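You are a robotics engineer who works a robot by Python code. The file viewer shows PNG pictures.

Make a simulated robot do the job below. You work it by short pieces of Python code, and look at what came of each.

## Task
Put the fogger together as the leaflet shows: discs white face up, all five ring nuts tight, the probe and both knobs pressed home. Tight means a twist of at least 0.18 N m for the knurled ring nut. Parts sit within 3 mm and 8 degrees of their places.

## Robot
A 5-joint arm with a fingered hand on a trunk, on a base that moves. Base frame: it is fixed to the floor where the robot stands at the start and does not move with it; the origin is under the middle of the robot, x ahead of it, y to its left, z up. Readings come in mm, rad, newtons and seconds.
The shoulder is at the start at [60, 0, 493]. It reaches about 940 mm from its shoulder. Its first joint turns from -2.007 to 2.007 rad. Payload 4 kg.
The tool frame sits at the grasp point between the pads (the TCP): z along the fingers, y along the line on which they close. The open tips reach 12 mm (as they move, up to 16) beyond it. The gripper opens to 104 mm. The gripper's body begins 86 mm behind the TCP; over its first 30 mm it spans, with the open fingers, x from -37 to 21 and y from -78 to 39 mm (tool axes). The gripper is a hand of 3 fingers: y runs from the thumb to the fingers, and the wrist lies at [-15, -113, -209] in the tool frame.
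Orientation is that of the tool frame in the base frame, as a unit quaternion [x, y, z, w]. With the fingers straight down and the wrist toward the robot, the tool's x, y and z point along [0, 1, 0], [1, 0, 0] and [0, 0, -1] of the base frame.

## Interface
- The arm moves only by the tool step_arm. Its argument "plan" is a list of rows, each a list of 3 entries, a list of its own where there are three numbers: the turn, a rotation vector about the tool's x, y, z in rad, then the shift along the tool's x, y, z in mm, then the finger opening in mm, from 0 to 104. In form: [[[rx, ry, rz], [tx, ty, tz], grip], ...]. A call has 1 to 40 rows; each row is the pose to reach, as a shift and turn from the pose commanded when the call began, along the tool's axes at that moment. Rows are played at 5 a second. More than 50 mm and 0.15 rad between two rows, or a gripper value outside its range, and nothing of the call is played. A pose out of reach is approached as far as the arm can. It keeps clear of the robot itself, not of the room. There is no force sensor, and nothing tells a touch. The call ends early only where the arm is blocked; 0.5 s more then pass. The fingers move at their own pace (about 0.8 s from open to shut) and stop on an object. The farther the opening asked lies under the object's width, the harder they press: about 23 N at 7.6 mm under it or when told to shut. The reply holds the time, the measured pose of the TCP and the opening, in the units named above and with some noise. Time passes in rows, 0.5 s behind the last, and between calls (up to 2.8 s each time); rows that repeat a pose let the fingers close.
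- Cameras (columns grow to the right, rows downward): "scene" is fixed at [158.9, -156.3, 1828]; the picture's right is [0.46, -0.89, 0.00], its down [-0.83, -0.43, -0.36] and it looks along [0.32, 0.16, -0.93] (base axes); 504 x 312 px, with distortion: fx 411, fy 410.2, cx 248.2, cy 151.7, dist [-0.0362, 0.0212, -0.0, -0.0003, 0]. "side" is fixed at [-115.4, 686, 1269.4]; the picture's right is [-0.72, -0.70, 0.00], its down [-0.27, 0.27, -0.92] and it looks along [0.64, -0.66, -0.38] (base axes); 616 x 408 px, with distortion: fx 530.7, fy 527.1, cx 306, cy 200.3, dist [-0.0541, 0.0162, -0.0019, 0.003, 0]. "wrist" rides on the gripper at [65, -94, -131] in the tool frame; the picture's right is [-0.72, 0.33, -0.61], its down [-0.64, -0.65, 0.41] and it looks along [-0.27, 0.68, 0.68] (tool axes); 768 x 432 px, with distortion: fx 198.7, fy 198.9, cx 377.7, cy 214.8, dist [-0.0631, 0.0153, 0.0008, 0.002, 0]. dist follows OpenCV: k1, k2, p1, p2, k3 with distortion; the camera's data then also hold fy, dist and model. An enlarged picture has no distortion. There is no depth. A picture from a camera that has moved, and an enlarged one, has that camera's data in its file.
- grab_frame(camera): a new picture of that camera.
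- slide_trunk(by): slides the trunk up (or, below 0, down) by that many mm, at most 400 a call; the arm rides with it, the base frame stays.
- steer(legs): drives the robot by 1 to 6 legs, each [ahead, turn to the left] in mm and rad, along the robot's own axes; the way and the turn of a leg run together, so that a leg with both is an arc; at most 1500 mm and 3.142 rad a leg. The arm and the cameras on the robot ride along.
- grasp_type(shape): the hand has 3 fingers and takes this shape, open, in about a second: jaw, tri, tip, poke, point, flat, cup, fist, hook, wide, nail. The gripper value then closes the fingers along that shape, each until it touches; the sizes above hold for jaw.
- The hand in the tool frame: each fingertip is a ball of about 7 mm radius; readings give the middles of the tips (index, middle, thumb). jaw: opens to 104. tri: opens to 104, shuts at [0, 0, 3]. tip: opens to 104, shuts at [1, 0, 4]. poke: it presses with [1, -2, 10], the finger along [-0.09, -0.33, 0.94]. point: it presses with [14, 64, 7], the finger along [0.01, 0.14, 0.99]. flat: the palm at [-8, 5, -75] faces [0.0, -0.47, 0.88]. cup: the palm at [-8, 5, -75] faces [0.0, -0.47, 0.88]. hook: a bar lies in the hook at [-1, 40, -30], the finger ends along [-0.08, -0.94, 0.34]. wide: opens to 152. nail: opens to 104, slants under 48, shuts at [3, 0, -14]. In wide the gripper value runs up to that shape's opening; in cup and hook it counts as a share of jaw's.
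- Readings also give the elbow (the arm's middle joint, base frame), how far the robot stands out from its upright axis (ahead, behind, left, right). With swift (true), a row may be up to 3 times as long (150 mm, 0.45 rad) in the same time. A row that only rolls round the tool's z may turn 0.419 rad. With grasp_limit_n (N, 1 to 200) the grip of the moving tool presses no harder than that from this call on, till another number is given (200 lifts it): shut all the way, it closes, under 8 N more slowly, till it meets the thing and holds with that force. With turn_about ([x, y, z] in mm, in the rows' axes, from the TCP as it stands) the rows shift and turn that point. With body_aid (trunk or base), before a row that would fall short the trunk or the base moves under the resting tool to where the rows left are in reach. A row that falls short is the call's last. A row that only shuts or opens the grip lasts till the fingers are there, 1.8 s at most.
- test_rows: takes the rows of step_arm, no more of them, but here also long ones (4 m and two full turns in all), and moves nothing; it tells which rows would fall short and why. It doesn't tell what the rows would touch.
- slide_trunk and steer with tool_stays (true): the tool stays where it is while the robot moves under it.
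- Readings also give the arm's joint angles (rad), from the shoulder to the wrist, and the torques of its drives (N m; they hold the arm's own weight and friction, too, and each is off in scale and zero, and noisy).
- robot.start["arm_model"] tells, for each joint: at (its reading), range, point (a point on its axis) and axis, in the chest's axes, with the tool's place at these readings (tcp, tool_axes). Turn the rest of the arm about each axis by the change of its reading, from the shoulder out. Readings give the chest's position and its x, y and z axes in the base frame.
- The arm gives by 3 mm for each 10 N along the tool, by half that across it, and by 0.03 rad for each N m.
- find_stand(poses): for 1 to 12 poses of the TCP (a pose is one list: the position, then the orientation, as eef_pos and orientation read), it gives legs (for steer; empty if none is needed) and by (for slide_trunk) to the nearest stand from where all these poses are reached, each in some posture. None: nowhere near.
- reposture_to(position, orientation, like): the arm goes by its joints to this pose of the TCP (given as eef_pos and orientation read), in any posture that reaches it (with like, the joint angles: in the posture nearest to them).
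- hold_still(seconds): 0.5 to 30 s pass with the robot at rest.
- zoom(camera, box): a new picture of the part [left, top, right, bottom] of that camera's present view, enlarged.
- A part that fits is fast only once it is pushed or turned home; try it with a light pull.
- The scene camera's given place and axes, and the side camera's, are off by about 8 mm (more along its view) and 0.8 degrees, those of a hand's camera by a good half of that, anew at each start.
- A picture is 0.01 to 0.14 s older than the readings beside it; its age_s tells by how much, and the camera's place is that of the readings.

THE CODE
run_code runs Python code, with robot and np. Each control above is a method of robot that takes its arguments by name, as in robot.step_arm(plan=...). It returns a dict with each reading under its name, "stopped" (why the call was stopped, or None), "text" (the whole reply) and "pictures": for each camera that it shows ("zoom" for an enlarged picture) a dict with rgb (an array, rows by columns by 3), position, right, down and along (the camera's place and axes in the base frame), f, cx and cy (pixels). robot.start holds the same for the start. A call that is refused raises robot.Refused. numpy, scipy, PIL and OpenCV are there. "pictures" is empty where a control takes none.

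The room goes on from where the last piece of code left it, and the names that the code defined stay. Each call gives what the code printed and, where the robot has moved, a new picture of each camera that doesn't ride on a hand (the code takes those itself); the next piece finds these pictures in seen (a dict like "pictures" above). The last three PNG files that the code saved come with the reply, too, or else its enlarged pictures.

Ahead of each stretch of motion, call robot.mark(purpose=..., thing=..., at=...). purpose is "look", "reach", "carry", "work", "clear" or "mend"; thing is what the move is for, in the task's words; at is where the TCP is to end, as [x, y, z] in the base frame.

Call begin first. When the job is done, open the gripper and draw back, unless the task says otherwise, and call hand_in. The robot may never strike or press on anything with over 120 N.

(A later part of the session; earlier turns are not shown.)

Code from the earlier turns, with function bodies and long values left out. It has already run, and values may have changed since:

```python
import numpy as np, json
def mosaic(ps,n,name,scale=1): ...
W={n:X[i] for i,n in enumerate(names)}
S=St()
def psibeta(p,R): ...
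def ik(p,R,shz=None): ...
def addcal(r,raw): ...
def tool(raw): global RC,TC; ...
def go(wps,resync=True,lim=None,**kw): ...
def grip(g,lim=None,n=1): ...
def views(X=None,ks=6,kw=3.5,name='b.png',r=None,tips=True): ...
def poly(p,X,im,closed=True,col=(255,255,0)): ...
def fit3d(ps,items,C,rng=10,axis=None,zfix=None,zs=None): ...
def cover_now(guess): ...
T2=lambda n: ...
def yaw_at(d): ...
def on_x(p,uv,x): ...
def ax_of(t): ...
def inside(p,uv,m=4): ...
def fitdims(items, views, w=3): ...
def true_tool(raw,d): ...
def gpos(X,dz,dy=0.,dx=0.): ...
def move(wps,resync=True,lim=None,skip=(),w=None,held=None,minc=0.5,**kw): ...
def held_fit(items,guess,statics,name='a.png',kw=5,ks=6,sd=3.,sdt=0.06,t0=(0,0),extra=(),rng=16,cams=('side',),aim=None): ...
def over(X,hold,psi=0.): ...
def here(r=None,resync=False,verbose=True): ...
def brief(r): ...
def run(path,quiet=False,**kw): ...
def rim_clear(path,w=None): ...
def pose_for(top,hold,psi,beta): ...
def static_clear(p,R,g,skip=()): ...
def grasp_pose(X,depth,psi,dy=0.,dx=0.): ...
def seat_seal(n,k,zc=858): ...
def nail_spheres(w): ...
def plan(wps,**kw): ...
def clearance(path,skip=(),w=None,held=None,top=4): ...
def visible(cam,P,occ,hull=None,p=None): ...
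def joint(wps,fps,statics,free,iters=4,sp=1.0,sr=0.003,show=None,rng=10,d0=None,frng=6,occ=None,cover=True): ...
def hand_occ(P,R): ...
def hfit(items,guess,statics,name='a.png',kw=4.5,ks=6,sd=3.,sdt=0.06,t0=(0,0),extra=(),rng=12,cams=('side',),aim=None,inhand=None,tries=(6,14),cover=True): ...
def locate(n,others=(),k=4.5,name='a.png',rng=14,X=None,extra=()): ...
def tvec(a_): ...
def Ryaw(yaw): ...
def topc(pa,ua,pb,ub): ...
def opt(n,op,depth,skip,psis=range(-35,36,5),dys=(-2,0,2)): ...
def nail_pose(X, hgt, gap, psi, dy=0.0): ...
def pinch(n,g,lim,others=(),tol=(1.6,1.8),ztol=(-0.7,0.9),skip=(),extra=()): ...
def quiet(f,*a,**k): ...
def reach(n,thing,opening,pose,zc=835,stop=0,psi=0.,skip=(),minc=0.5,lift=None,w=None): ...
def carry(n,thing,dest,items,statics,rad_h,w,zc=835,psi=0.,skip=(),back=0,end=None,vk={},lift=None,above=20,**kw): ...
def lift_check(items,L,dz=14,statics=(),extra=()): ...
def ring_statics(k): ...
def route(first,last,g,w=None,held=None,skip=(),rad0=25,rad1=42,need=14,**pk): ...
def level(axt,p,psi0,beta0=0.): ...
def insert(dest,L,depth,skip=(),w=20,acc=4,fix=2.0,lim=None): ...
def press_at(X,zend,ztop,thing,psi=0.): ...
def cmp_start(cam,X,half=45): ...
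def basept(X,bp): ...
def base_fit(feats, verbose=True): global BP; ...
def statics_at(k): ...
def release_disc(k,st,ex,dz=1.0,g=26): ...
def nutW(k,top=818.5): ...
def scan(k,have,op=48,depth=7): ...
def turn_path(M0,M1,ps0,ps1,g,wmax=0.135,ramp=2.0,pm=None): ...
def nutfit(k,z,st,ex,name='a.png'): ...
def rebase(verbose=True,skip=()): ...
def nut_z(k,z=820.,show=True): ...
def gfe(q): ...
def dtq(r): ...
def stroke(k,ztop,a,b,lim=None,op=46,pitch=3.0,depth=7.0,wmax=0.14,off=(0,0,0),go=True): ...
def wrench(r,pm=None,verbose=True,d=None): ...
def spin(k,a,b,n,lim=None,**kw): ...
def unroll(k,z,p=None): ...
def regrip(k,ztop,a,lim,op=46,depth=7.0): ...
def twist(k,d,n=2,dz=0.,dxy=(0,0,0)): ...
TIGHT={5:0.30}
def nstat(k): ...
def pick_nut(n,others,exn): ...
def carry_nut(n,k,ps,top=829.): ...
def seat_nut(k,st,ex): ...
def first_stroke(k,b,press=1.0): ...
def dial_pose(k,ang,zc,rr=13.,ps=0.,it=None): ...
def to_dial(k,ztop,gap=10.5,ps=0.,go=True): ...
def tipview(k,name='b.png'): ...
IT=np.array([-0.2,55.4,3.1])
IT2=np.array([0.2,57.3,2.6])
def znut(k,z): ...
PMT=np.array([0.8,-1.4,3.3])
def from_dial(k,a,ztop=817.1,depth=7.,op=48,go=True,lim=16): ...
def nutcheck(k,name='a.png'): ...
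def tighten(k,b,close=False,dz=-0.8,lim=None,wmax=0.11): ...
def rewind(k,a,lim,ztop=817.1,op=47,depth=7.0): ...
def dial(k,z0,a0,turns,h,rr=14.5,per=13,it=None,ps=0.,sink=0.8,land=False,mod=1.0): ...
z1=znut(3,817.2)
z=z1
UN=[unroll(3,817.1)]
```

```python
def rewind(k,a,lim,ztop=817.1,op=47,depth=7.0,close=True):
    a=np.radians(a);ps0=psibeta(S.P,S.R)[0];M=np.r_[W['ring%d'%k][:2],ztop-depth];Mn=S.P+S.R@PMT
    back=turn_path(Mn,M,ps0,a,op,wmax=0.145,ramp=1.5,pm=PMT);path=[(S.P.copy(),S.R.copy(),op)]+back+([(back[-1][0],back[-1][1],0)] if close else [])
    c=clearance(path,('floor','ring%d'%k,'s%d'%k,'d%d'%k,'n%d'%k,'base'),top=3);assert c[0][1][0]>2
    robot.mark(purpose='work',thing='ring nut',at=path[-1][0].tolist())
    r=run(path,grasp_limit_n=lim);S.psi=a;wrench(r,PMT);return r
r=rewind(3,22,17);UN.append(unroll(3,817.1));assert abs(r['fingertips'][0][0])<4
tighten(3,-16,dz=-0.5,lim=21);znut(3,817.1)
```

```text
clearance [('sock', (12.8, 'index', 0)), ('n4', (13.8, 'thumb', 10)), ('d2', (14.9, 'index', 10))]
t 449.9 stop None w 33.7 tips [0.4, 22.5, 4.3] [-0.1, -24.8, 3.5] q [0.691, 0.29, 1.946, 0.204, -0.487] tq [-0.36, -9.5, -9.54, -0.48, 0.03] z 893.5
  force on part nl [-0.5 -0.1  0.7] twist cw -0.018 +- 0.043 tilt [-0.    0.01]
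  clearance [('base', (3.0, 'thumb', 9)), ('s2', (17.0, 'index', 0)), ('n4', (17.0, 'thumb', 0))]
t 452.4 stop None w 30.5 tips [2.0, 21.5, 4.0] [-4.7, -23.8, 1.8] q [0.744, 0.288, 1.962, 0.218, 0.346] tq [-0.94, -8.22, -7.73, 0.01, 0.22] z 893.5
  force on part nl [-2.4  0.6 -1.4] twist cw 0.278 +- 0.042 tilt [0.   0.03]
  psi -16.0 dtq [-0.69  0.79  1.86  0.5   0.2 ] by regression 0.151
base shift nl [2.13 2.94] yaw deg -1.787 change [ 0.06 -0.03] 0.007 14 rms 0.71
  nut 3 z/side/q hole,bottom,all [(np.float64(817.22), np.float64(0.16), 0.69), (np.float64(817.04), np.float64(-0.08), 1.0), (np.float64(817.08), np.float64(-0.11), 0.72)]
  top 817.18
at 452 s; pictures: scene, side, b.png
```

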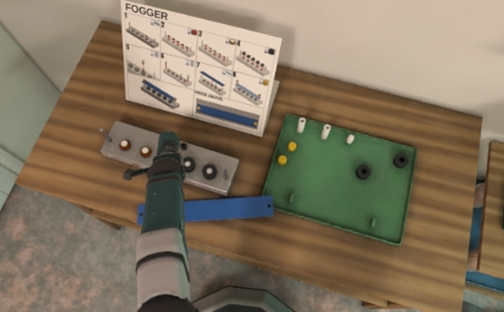

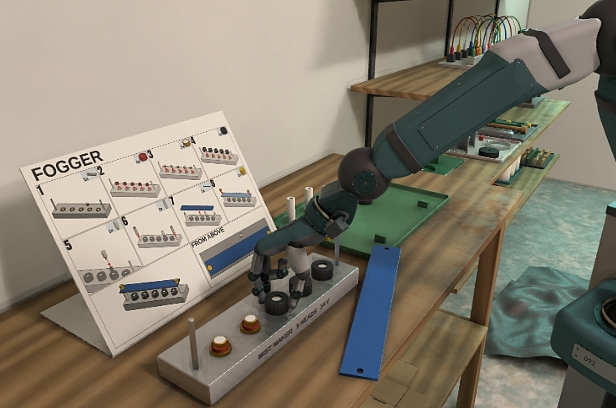

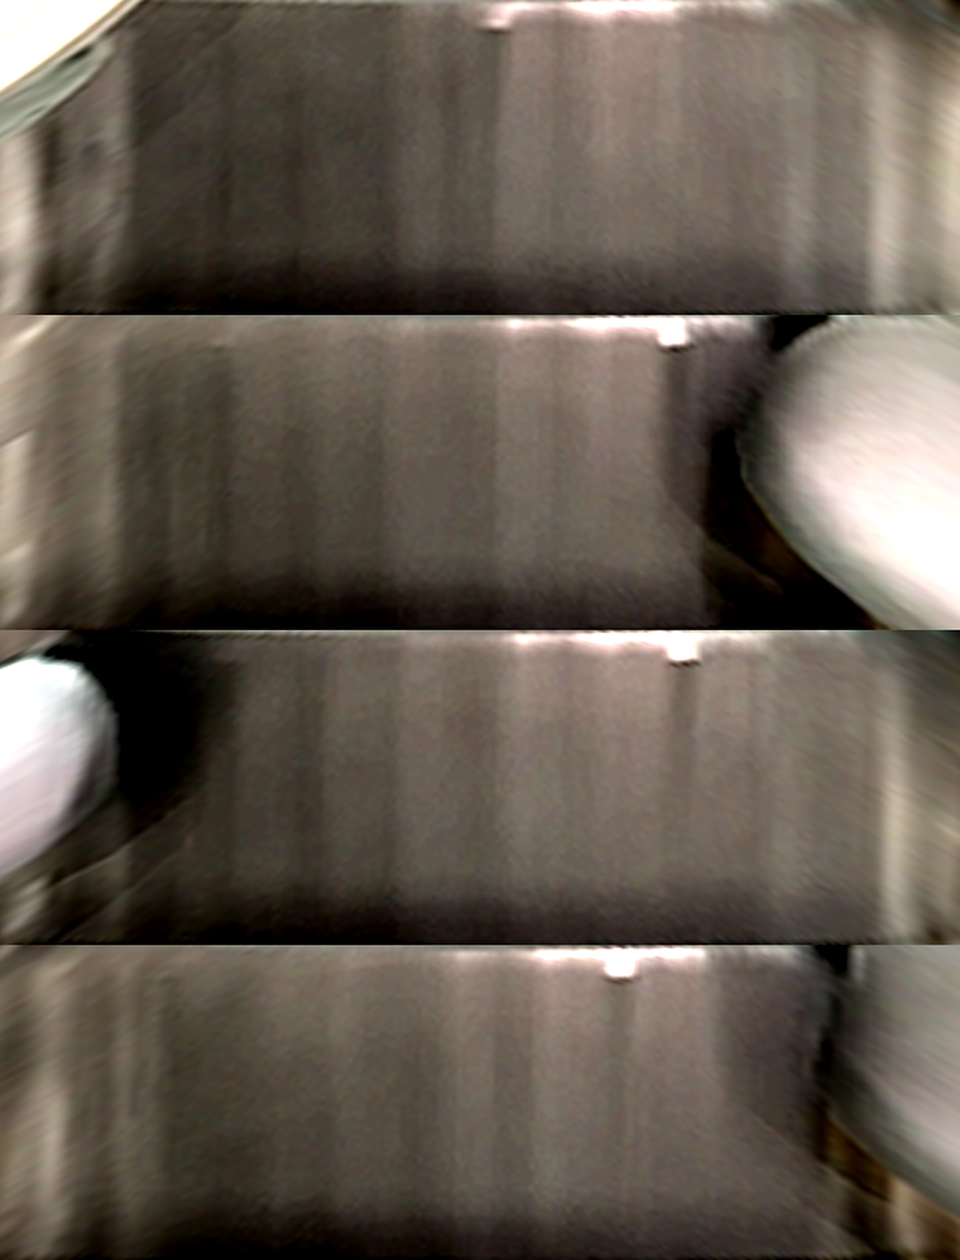

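```python
tighten(3,-28,dz=-0.2,lim=24,wmax=0.08);znut(3,817.1)
```

```text
clearance [('base', (2.7, 'thumb', 4)), ('sock', (14.3, 'index', 5)), ('n4', (17.8, 'middle', 5))]
t 453.9 stop None w 29.4 tips [-0.9, 21.5, 4.3] [-1.4, -22.4, 2.0] q [0.754, 0.26, 2.054, 0.073, 0.616] tq [-1.18, -7.91, -5.67, 0.31, 0.3] z 893.2
  force on part nl [-5.1  0.1 -1.1] twist cw 0.544 +- 0.056 tilt [0.   0.08]
  psi -28.0 dtq [-0.93  0.65  3.69  0.84  0.28] by regression 0.247
base shift nl [2.08 2.98] yaw deg -1.794 change [-0.05  0.03] -0.007 12 rms 0.75
  nut 3 z/side/q hole,bottom,all [(np.float64(817.19), np.float64(0.2), 0.62), (np.float64(817.06), np.float64(-0.14), 0.88), (np.float64(817.08), np.float64(-0.13), 0.71)]
  top 817.18
at 454 s; pictures: scene, side, b.png
```

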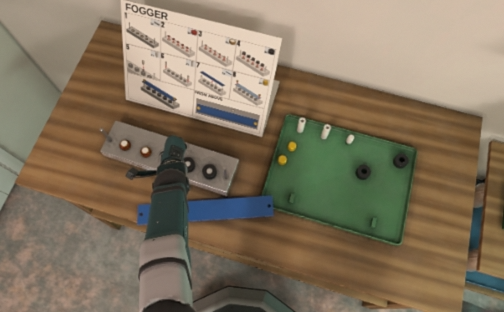

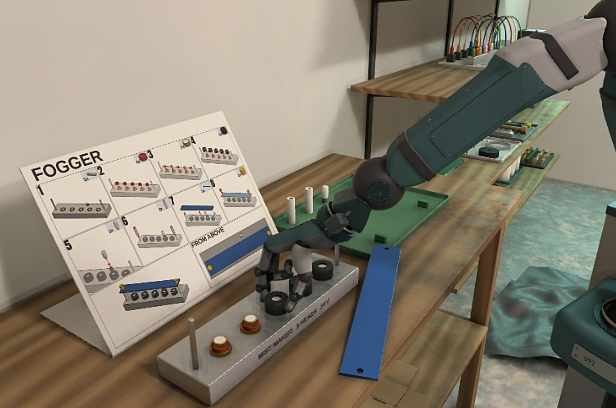

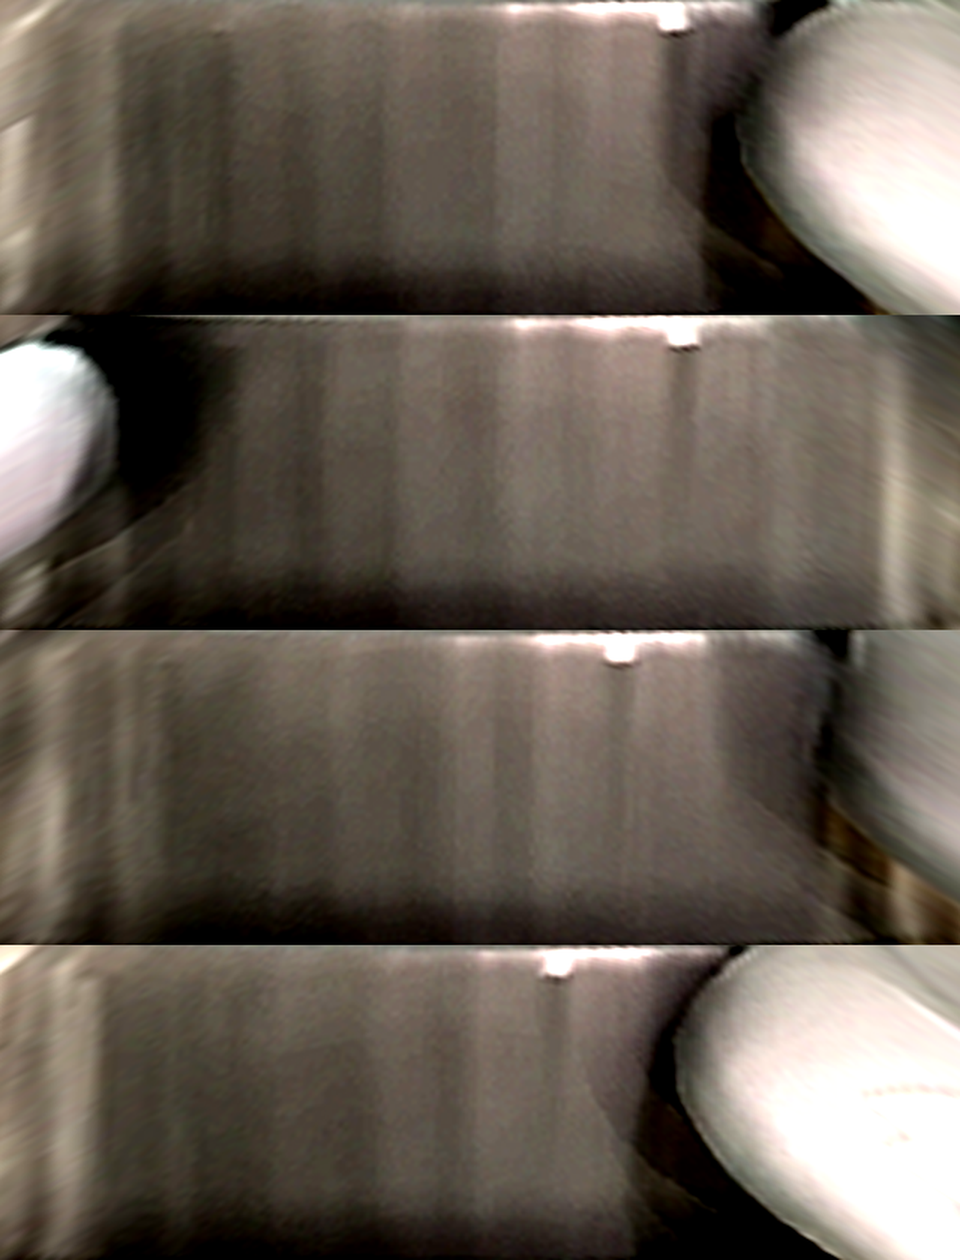

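```python
TIGHT[3]=0.35
robot.mark(purpose='clear',thing='ring nut',at=S.P.tolist())
r=grip(50,8);rebase()
ps=np.radians(33)
r=reach('nut4','ring nut',50,grasp_pose(W['nut4'],7,ps,dy=1.0),zc=850,stop=20,psi=ps,skip=('s3','d3','ring3','n3'))
P,R=locate('nut4',['nut5','sp1','sp2','probe'],extra=[W['sp2']-[0,0,30]])
```

```text
t 455.0 stop None w 50.4 tips [-0.7, 32.1, 3.4] [0.2, -32.7, 2.9] q [0.763, 0.262, 2.054, 0.08, 0.63] tq [-0.05, -8.69, -9.64, -0.53, 0.01] z 893.2
  read nl [433.53 146.39 812.77] dP(nl) [0.02 0.29 0.66] dR(nl mrad) [-1.48  3.6  -2.64]
base shift nl [2.09 2.94] yaw deg -1.797 change [ 0.01 -0.03] -0.003 12 rms 0.73
  at grasp ('probe', 32.0, 'index', np.float64(67.3)) via [array([500.,   0., 850.])]
  clearance [('base', (4.0, 'thumb', 0)), ('sock', (13.1, 'index', 0)), ('postR', (17.4, 'thumb', 6)), ('n4', (18.7, 'middle', 0))]
t 459.0 stop None w 50.3 tips [-0.7, 32.1, 3.4] [0.2, -33.0, 2.1] q [1.583, 0.503, 1.707, 0.134, -0.75] tq [-0.56, -11.05, -10.16, -0.57, 0.05] z 893.2
  read nl [ 554.21 -369.51  800.34] dP(nl) [ 0.23 -0.15 -0.78] dR(nl mrad) [ 1.05  4.62 -0.49]
  seen: tool-cmd [-0.45 -0.35 -0.65] nut4 in tool [ 6.52 -0.44 15.17] [0.72, 1.0, 0.69]
at 459 s; pictures: scene, side, a.png
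```

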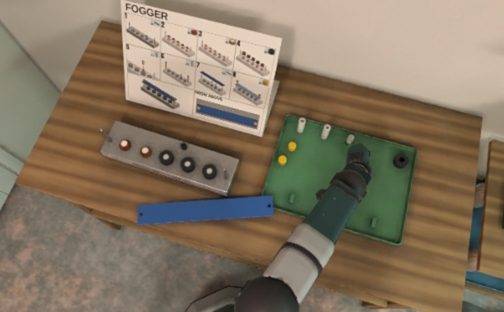

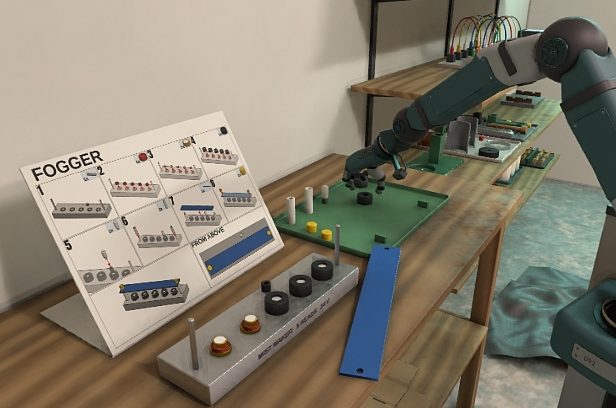

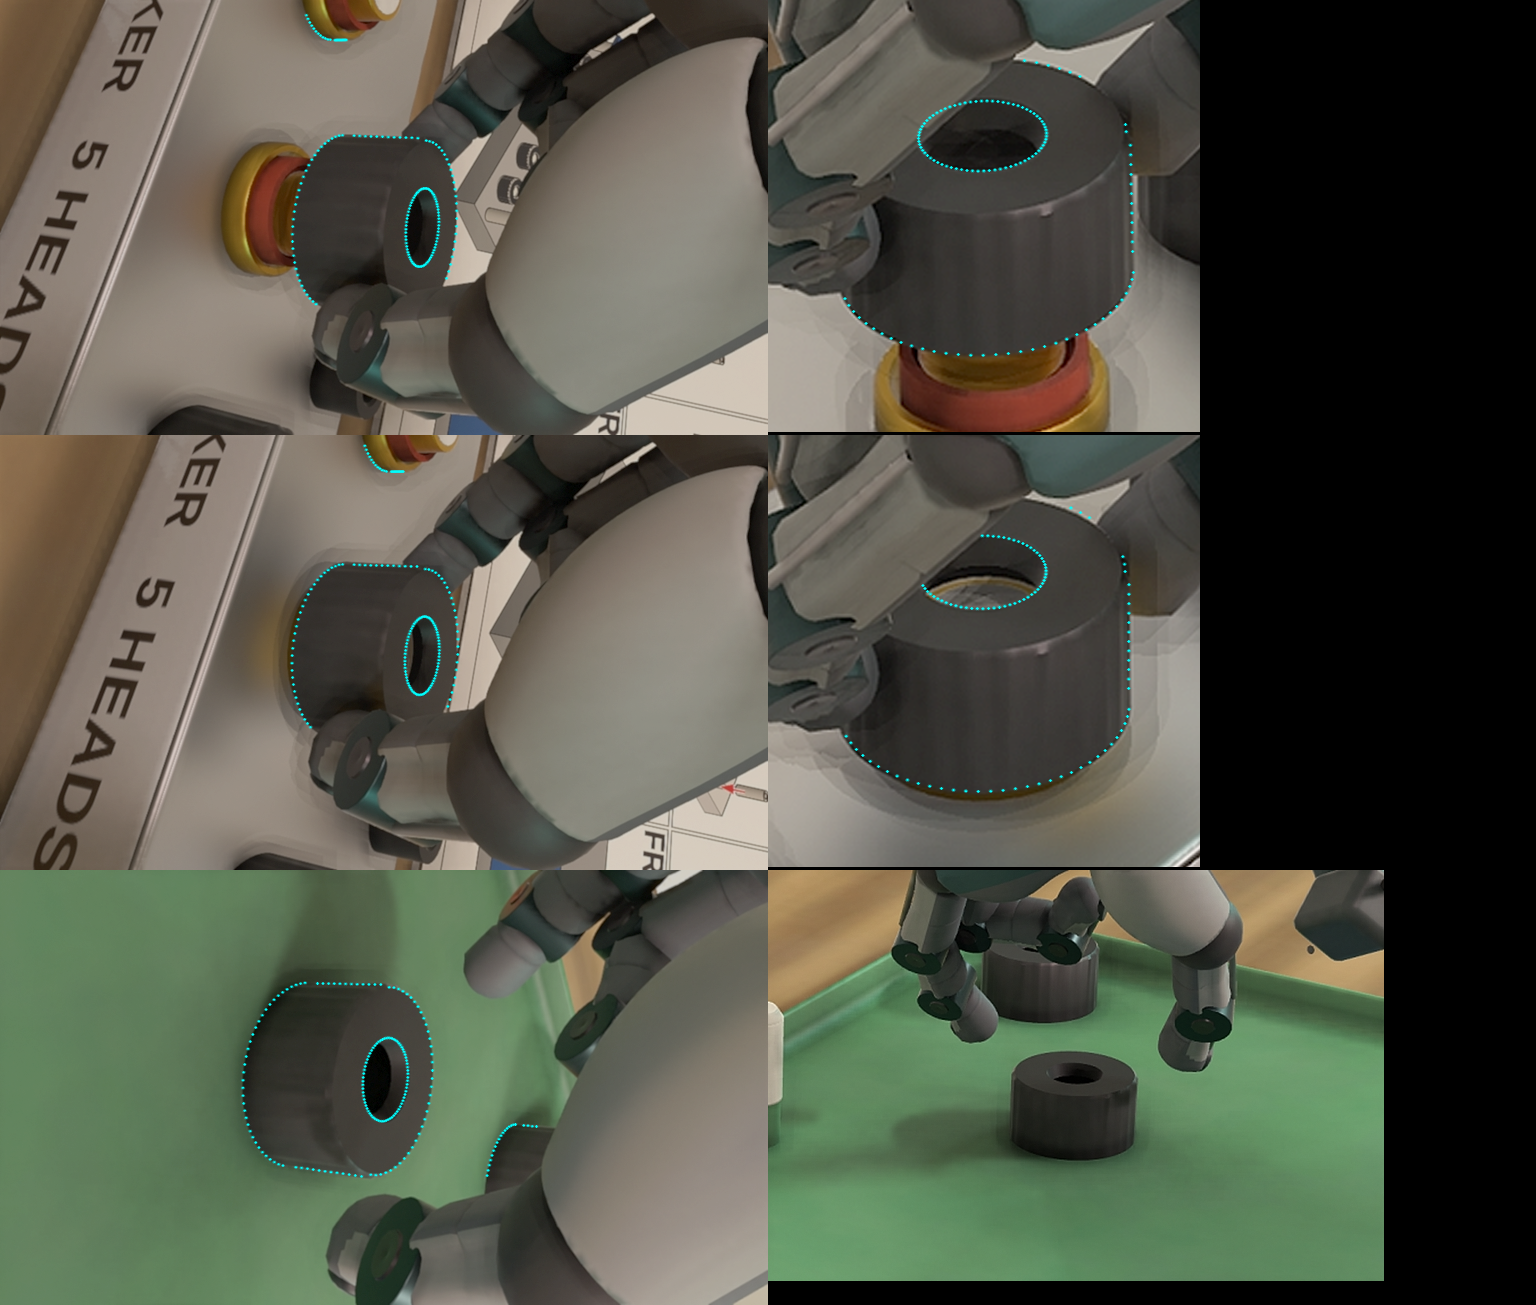

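```python
pick_nut('nut4',['nut5','sp2','probe'],['probe'])
C,ax=carry_nut('nut4',2,ps,top=838)
```

```text
seen: tool-cmd [-0.26 -0.44 -0.84] nut4 in tool [ 6.57 -0.6  14.93] [0.73, 1.0, 0.71]
  clearance [('probe', (32.0, 'index', 3)), ('sp2', (74.5, 'index', 3)), ('nut5', (79.1, 'index', 1)), ('supR2', (82.1, 'thumb', 3))]
t 460.1 stop None w 50.3 tips [-0.7, 32.1, 3.4] [0.2, -33.0, 2.1] q [1.583, 0.534, 1.721, 0.089, -0.75] tq [-0.2, -11.69, -9.51, -0.55, 0.03] z 893.2
  read nl [ 554.96 -369.96  781.2 ] dP(nl) [ 0.99 -0.59  0.08] dR(nl mrad) [ 2.33  0.79 -2.54]
  seen: tool-cmd [ 0.2   0.08 -0.89] nut4 in tool [-3.59 -1.21 -2.37] [0.68, 0.71]
t 461.6 stop None w 33.8 tips [-0.1, 22.3, 3.8] [0.1, -26.2, 2.4] q [1.583, 0.532, 1.721, 0.089, -0.75] tq [-0.26, -11.35, -9.75, -0.53, 0.04] z 893.2
  read nl [ 554.92 -369.94  781.61] dP(nl) [ 0.75 -0.66  1.38] dR(nl mrad) [ 2.19  0.75 -2.44]
  part nl [ 552.57 -371.23  784.49] tilt [0.01 0.33] in tool [-2.99 -3.1  -3.14] tool-cmd [ 1.17 -0.22  0.05] {(0, 3): 0.82, (1, 2): 0.71, (2, 3): 0.91}
  clearance [('d2', (8.8, 'held', 19)), ('postR', (16.6, 'thumb', 12)), ('n3', (18.7, 'thumb', 19)), ('base', (19.9, 'held', 19))]
t 466.1 stop None w 33.1 tips [-0.1, 22.3, 3.8] [-0.4, -24.2, 3.2] q [0.583, 0.318, 1.88, 0.147, -0.749] tq [-0.49, -9.54, -10.27, -0.49, 0.04] z 893.2
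  read nl [434.17 212.98 834.59] dP(nl) [-0.2  -0.4   0.79] dR(nl mrad) [-1.78  5.21 -2.81]
  part nl [435.07 211.45 838.28] tilt [-0.17  0.73] in tool [-3.76 -2.11 -2.18] tool-cmd [-0.69  0.81  0.75] {(0, 0): 0.92, (0, 3): 0.76, (1, 0): 0.77, (1, 1): 0.86, (2, 2): 0.66, (3, 3): 0.76, (4, 3): 0.53}
bottom off [ 0.82  1.09 15.01]
at 466 s; pictures: scene, side, a.png
```

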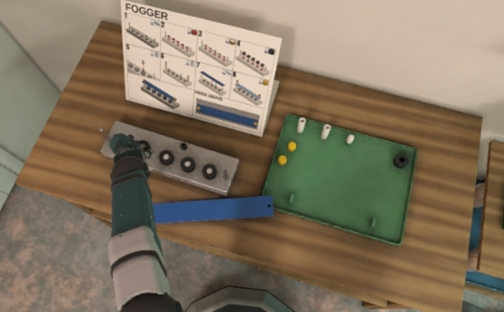

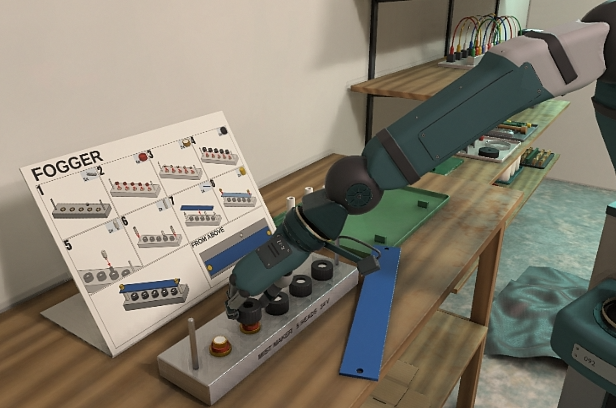

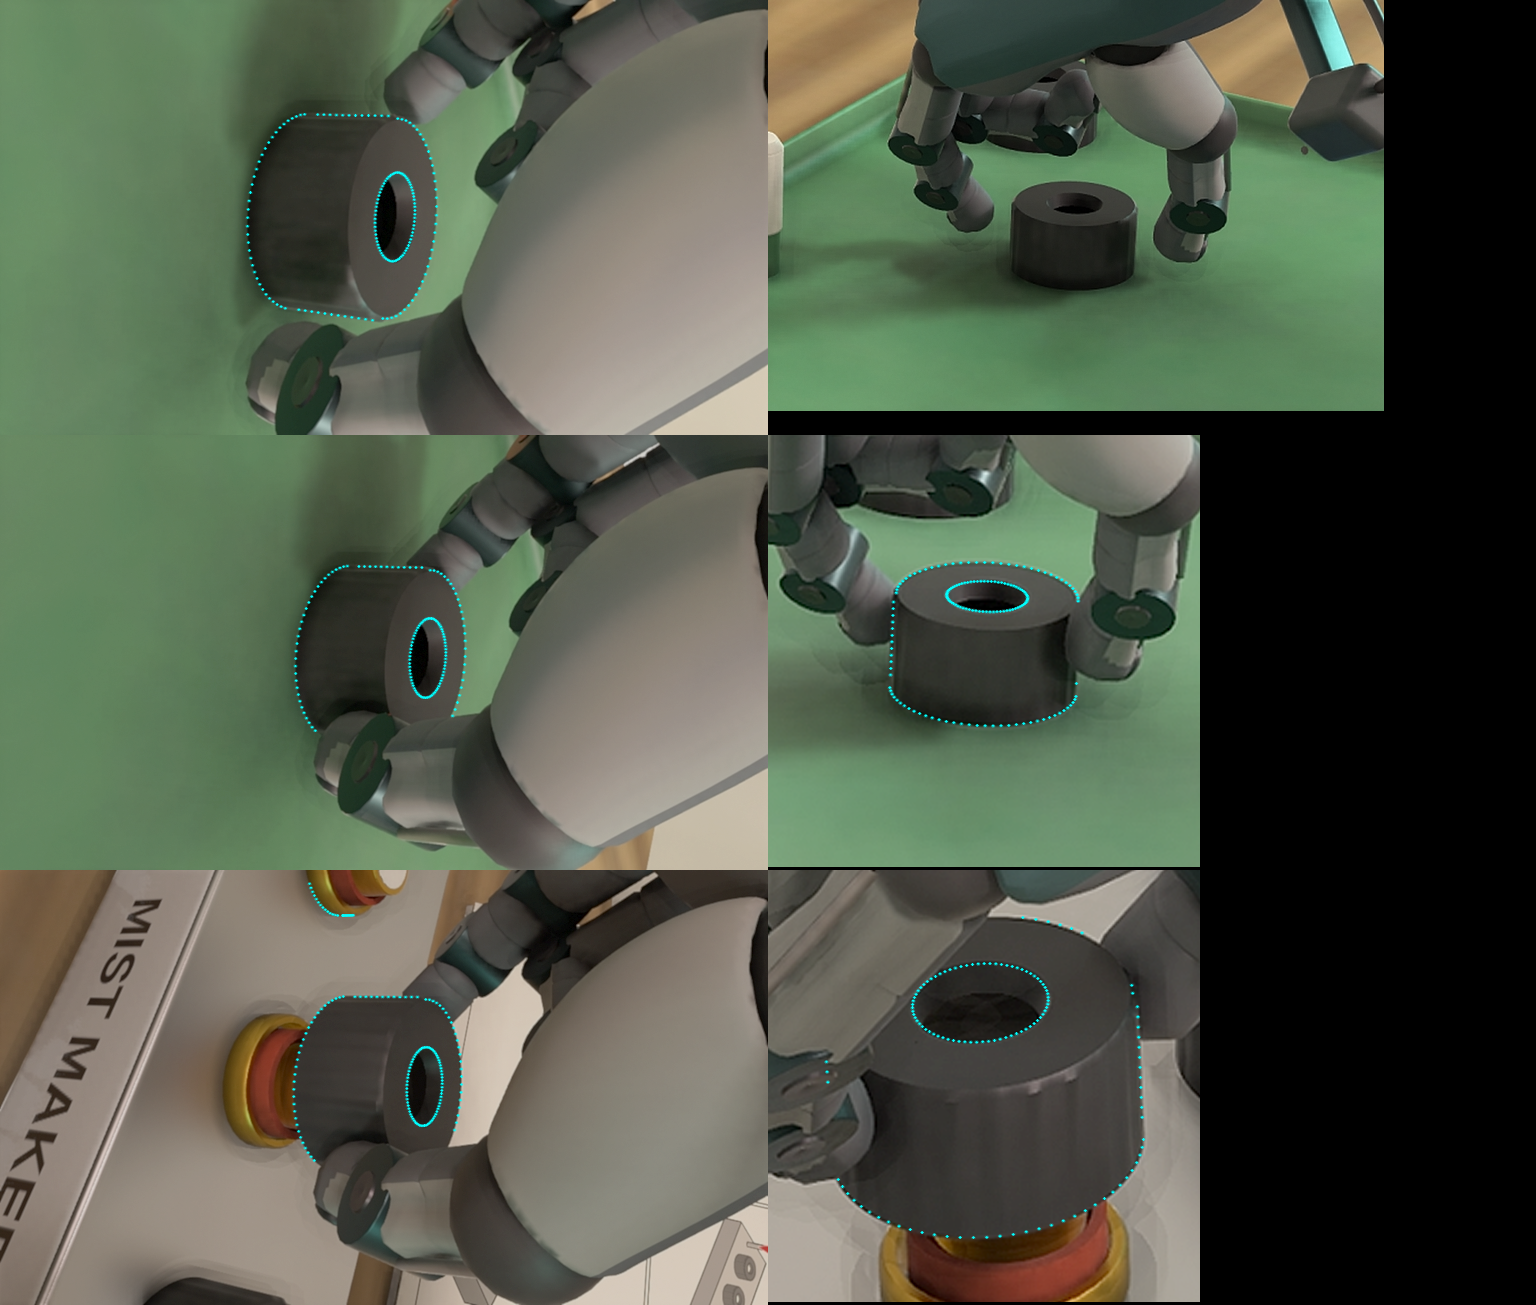

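```python
st,ex=nstat(2)
C,ax=seat_nut(2,st,ex)
assert C[2]<821.9 and np.linalg.norm((C-W['ring2'])[:2])<1.2
r=first_stroke(2,-20,1.5);rebase();z=znut(2,820.8);mosaic([S.zim],1,'b.png')
```

```text
clearance [('base', (7.4, 'thumb', 5)), ('d1', (10.0, 'index', 5)), ('s1', (11.8, 'index', 5))]
t 467.7 stop None w 33.2 tips [-0.1, 22.3, 3.8] [-0.4, -24.2, 3.2] q [0.583, 0.34, 1.904, 0.103, -0.749] tq [-1.03, -9.99, -9.71, -0.58, 0.05] z 893.1
  force on part nl [-0.9  0.9  0.5] twist cw -0.047 +- 0.059 tilt [-0.    0.01]
  part nl [434.3  209.98 821.13] tilt [-0.44  0.21] in tool [-3.94 -2.15 -1.8 ] tool-cmd [-0.25 -0.22  1.08] {(0, 0): 0.88, (0, 3): 0.69, (1, 0): 0.65, (1, 1): 0.88, (2, 2): 0.67, (3, 3): 0.72, (4, 3): 0.68}
bottom off [ 0.15 -0.19 -2.14]
  nut 2 z/side/q hole,bottom,all [(np.float64(821.42), np.float64(0.14), 0.67), (np.float64(820.71), np.float64(-0.02), 0.71), (np.float64(820.92), np.float64(0.04), 0.53)]
  pinch point [-0.38 -2.11  3.95]
   [ 0.04 -0.25 -0.51]
  clearance [('base', (6.8, 'thumb', 1)), ('d1', (10.0, 'index', 0)), ('s1', (11.8, 'index', 0))]
t 470.4 stop None w 32.9 tips [-0.1, 22.3, 3.8] [1.5, -25.1, 2.3] q [0.661, 0.361, 1.85, 0.236, 0.445] tq [0.54, -10.05, -9.54, -0.54, 0.02] z 893.2
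  force on part nl [ 0.6 -1.1  0.1] twist cw 0.047 +- 0.046 tilt [0.   0.02]
base shift nl [2.13 2.94] yaw deg -1.794 change [ 0.04 -0.  ] 0.003 13 rms 0.49
  nut 2 z/side/q hole,bottom,all [(np.float64(821.22), np.float64(0.17), 0.52), (np.float64(820.58), np.float64(-0.05), 0.75), (np.float64(820.77), np.float64(-0.13), 0.64)]
  top 820.88
at 470 s; pictures: scene, side, a.png, b.png
```

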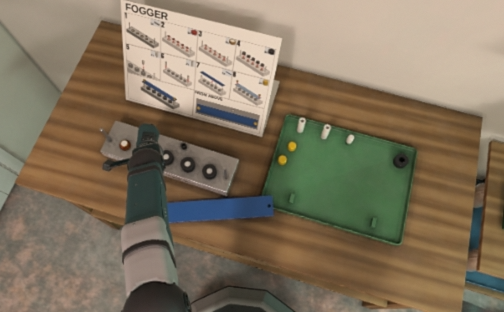

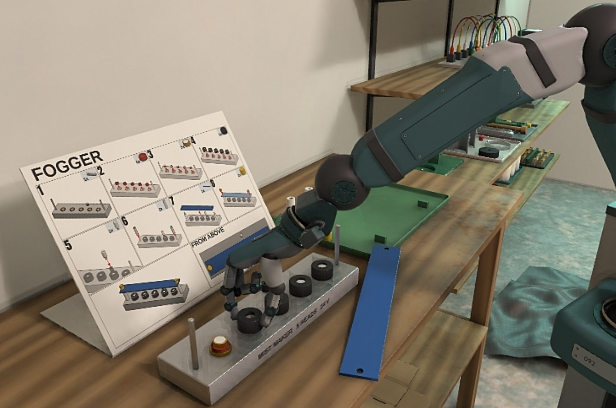

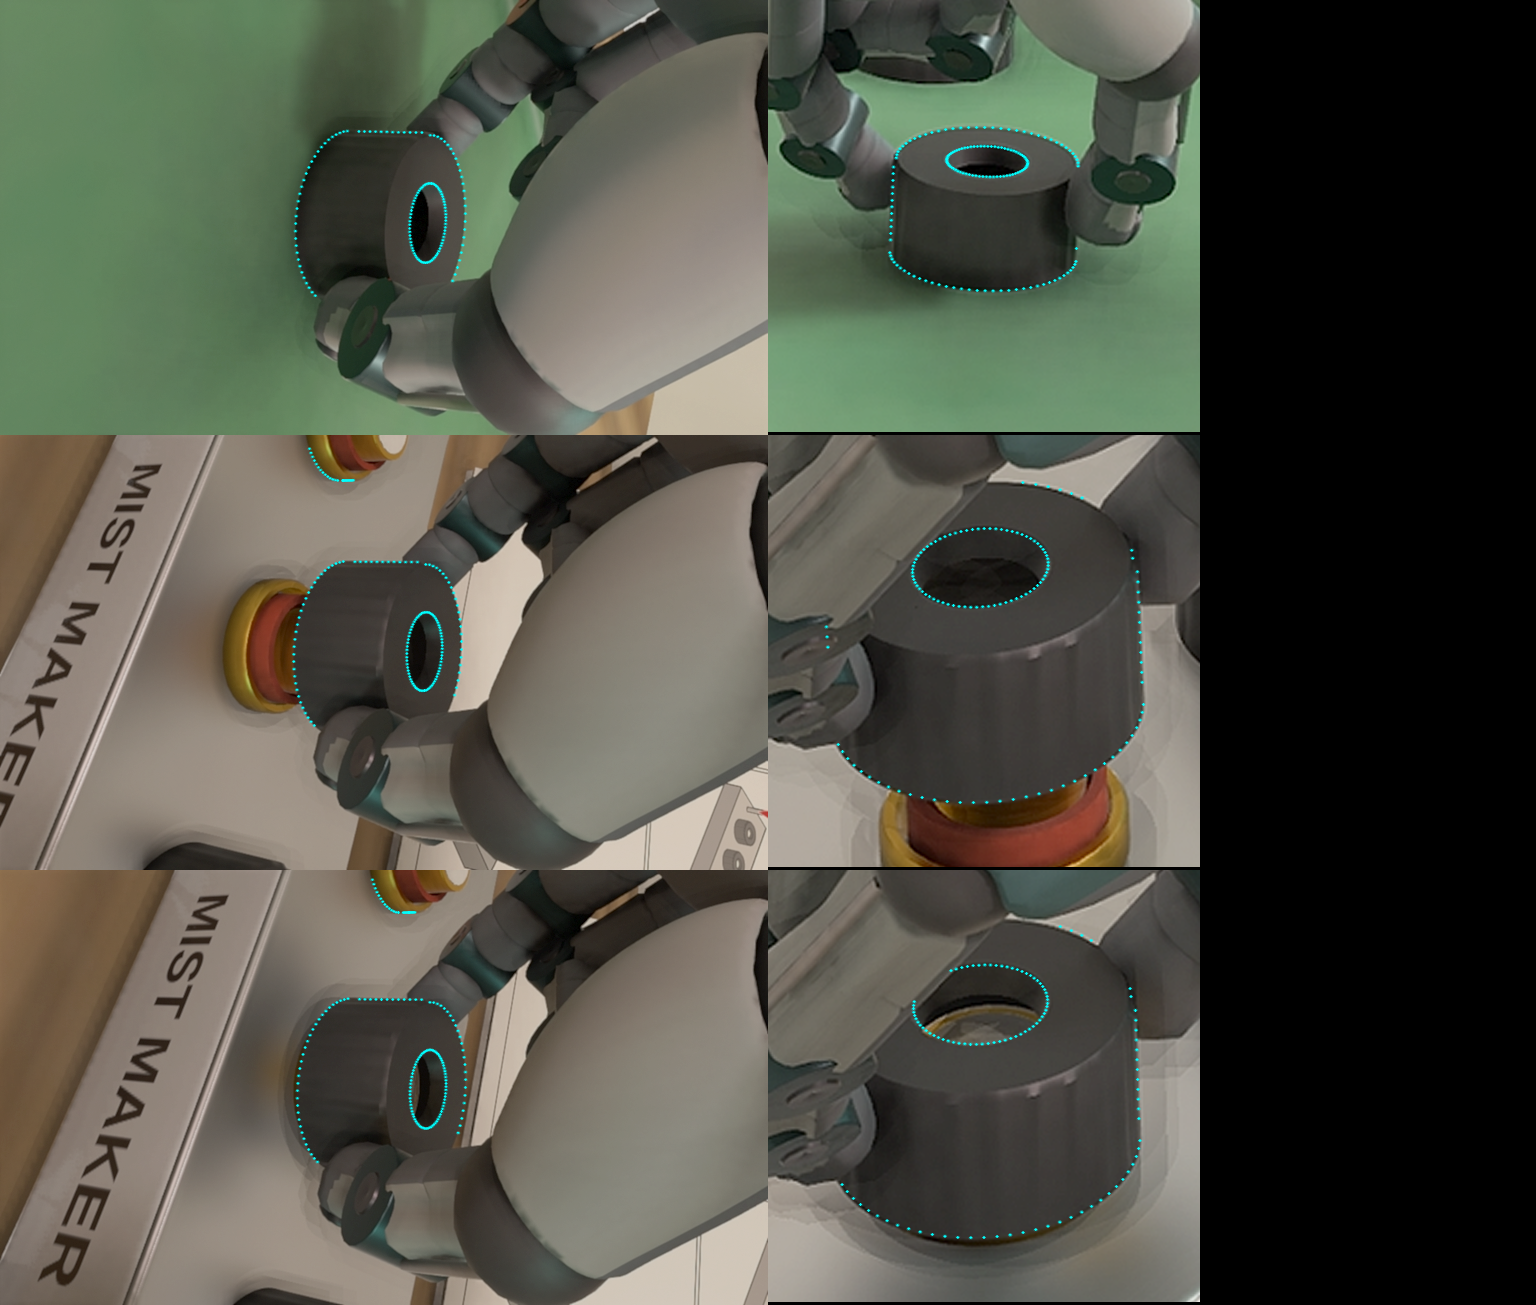

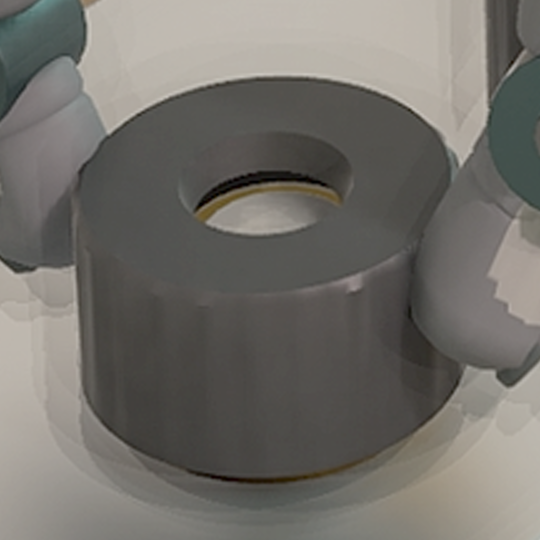

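```python
r=to_dial(2,z)
r=dial(2,z,0,2.0,2.9,it=IT2,land=True,rr=15,sink=0.75);z1=znut(2,z-1.5);print(z-z1);z=z1;t=tipview(2)
```

```text
clearance [('base', (6.9, 'thumb', 0)), ('n3', (28.2, 'middle', 0)), ('d3', (37.4, 'middle', 0)), ('ring1', (37.9, 'index', 0))]
  to the nut [[8.8, 11.5, 6.2, 5.1, 5.7, 5.6, 1.8, -2.6], [25.8, 29.9, 22.6, 14.7, 10.9, 10.3, 7.0, 2.6]]
t 473.4 stop None w 95.1 tips [-0.1, 55.4, 3.1] [0.1, -56.7, 2.2] q [0.635, 0.211, 2.136, -0.112, 0.003] tq [-0.44, -7.97, -9.71, -0.53, 0.07] z 893.2
  read nl [400.6  187.03 822.24] dP(nl) [ 0.76 -0.33  2.21] dR(nl mrad) [ 2.28  1.57 -4.23]
  clearance [('base', (15.6, 'index', 18)), ('n3', (16.4, 'middle', 16))]
t 479.5 stop None w 95.7 tips [1.6, 57.1, 3.6] [0.1, -56.7, 2.2] q [0.634, 0.229, 2.149, -0.147, 0.002] tq [1.22, -6.63, -7.67, -0.11, 0.0] z 893.1
  force on part nl [ 1.3 -2.2 -2.4] twist cw -0.045 +- 0.040 tilt [-0.    0.02]
  nut 2 z/side/q hole,bottom,all [(np.float64(819.81), np.float64(-0.13), 0.56), (np.float64(819.61), np.float64(-0.03), 0.96), (np.float64(819.74), np.float64(0.03), 0.68)]
  top 819.88
1.0
  tool-cmd [-1.    1.24  2.43] index from nut top [10.36 11.15  4.56] {(0, 0): 0.76, (0, 1): 0.95, (1, 0): 0.57, (1, 1): 0.98, (1, 2): 0.92}
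at 479 s; pictures: scene, side, b.png
```

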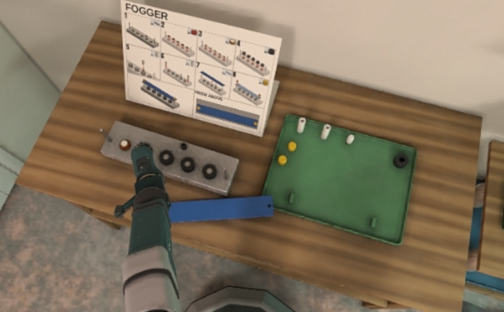

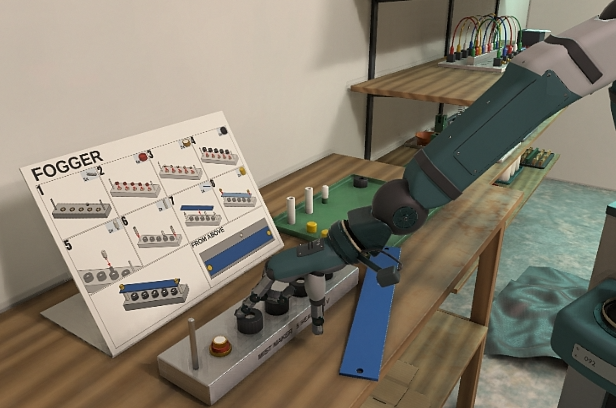

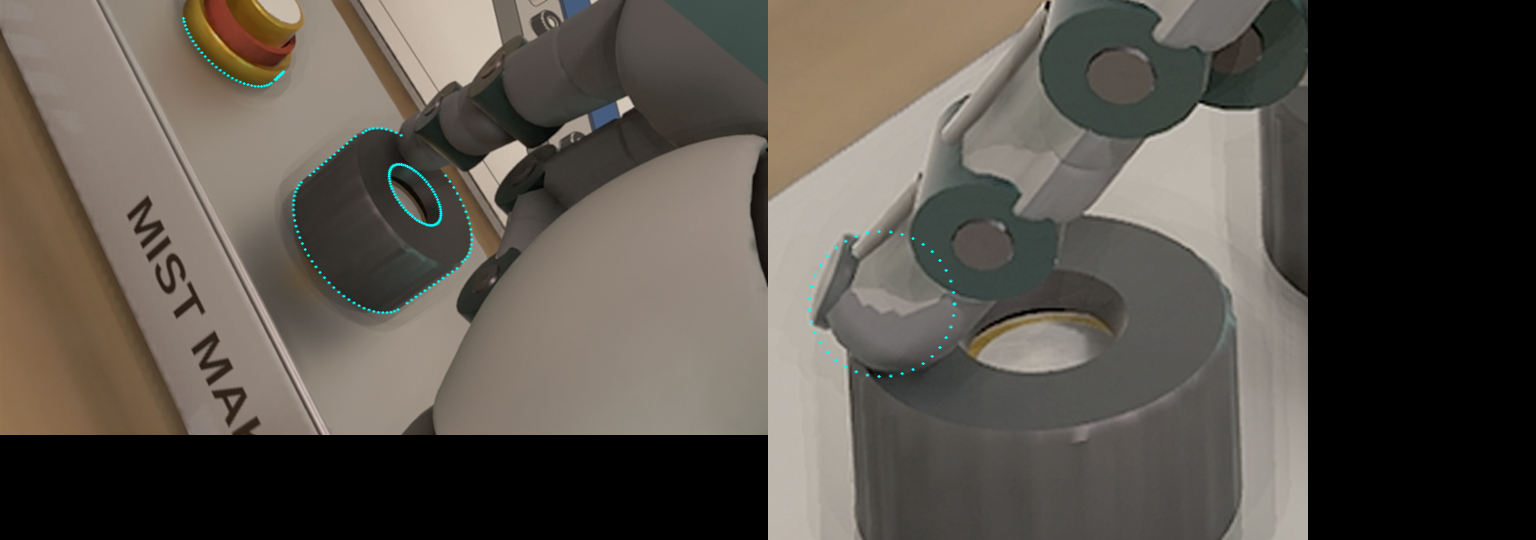

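```python
r=dial(2,z,S.ang,2.0,1.8,it=IT2,rr=15,sink=0.75,mod=0.6);z1=znut(2,z-1.5);print(z-z1);z=z1;t=tipview(2)
```

```text
clearance [('base', (13.9, 'index', 17)), ('n3', (14.7, 'middle', 15))]
t 485.4 stop None w 99.5 tips [0.6, 59.5, 2.4] [-0.4, -57.6, 1.4] q [0.634, 0.232, 2.152, -0.154, 0.0] tq [0.93, -7.0, -8.25, -0.27, 0.0] z 893.1
  force on part nl [ 1.3 -1.6 -1.8] twist cw -0.056 +- 0.040 tilt [-0.    0.01]
  nut 2 z/side/q hole,bottom,all [(np.float64(818.76), np.float64(-0.12), 0.54), (np.float64(818.59), np.float64(-0.03), 1.0), (np.float64(818.69), np.float64(-0.01), 0.58)]
  top 818.89
0.9850000000000136
  tool-cmd [-1.29  1.05  2.17] index from nut top [12.25 11.35  4.73] {(0, 0): 0.72, (0, 1): 0.98, (0, 2): 0.79, (1, 0): 0.62, (1, 1): 0.95, (1, 2): 0.89}
at 485 s; pictures: scene, side, b.png
```

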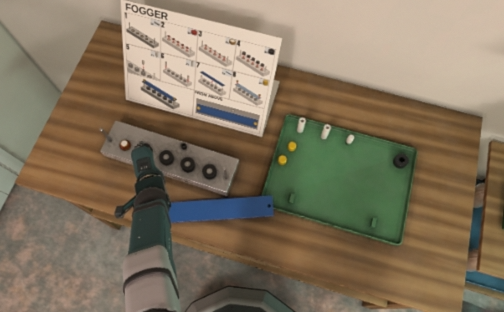

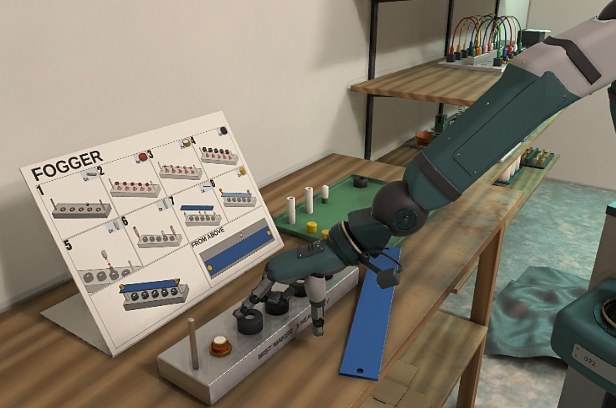

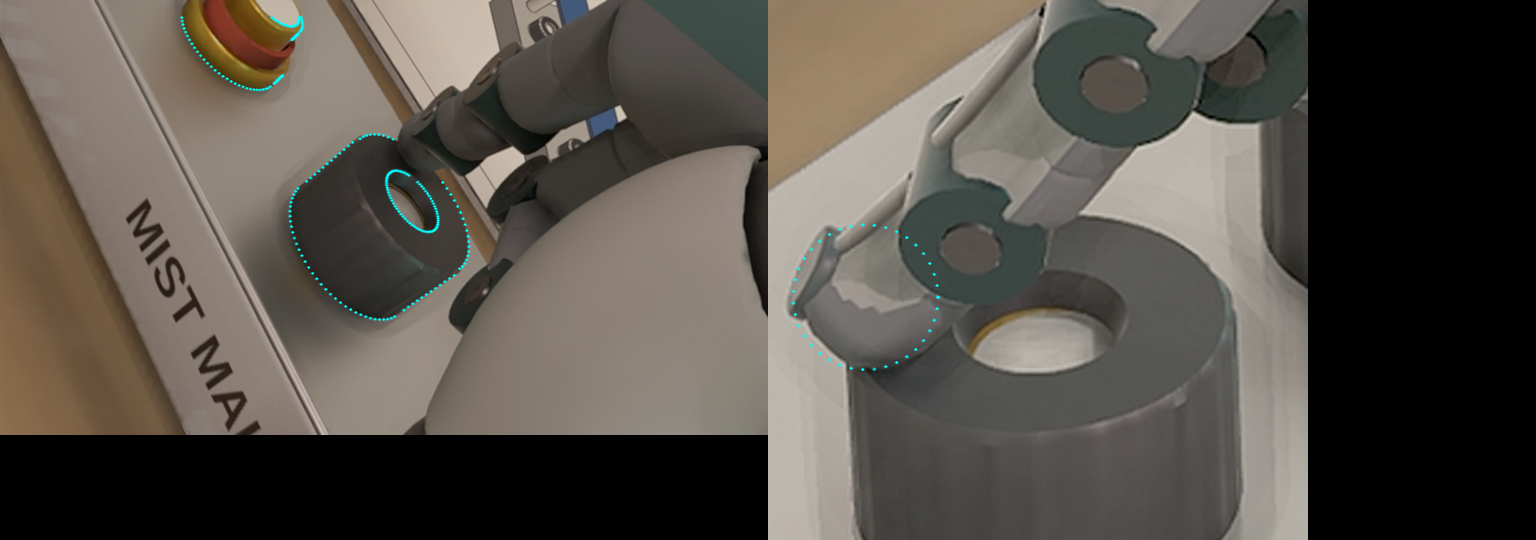

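```python
r=dial(2,z,S.ang,3.0,0.7,it=np.array([0.2,58.3,2.6]),rr=14.8,sink=0.55,mod=0.6);z1=znut(2,817.3);print(z-z1);z=z1;t=tipview(2)
```

```text
clearance [('base', (11.3, 'index', 30)), ('n3', (12.6, 'middle', 28))]
t 493.9 stop None w 99.9 tips [2.3, 59.2, 2.1] [0.1, -57.5, 2.3] q [0.632, 0.234, 2.159, -0.166, 0.0] tq [1.21, -6.35, -7.78, -0.13, 0.0] z 893.0
  force on part nl [ 2.  -1.6 -3. ] twist cw -0.048 +- 0.040 tilt [-0.    0.01]
  nut 2 z/side/q hole,bottom,all [(np.float64(817.15), np.float64(-0.05), 0.6), (np.float64(817.07), np.float64(-0.03), 1.0), (np.float64(817.12), np.float64(-0.01), 0.69)]
  top 817.18
1.7100000000000364
  tool-cmd [-1.49  1.78  2.69] index from nut top [ 9.73 12.62  5.  ] {(0, 0): 0.76, (0, 1): 0.93, (1, 0): 0.56, (1, 1): 0.97, (1, 2): 0.89}
at 494 s; pictures: scene, side, b.png
```

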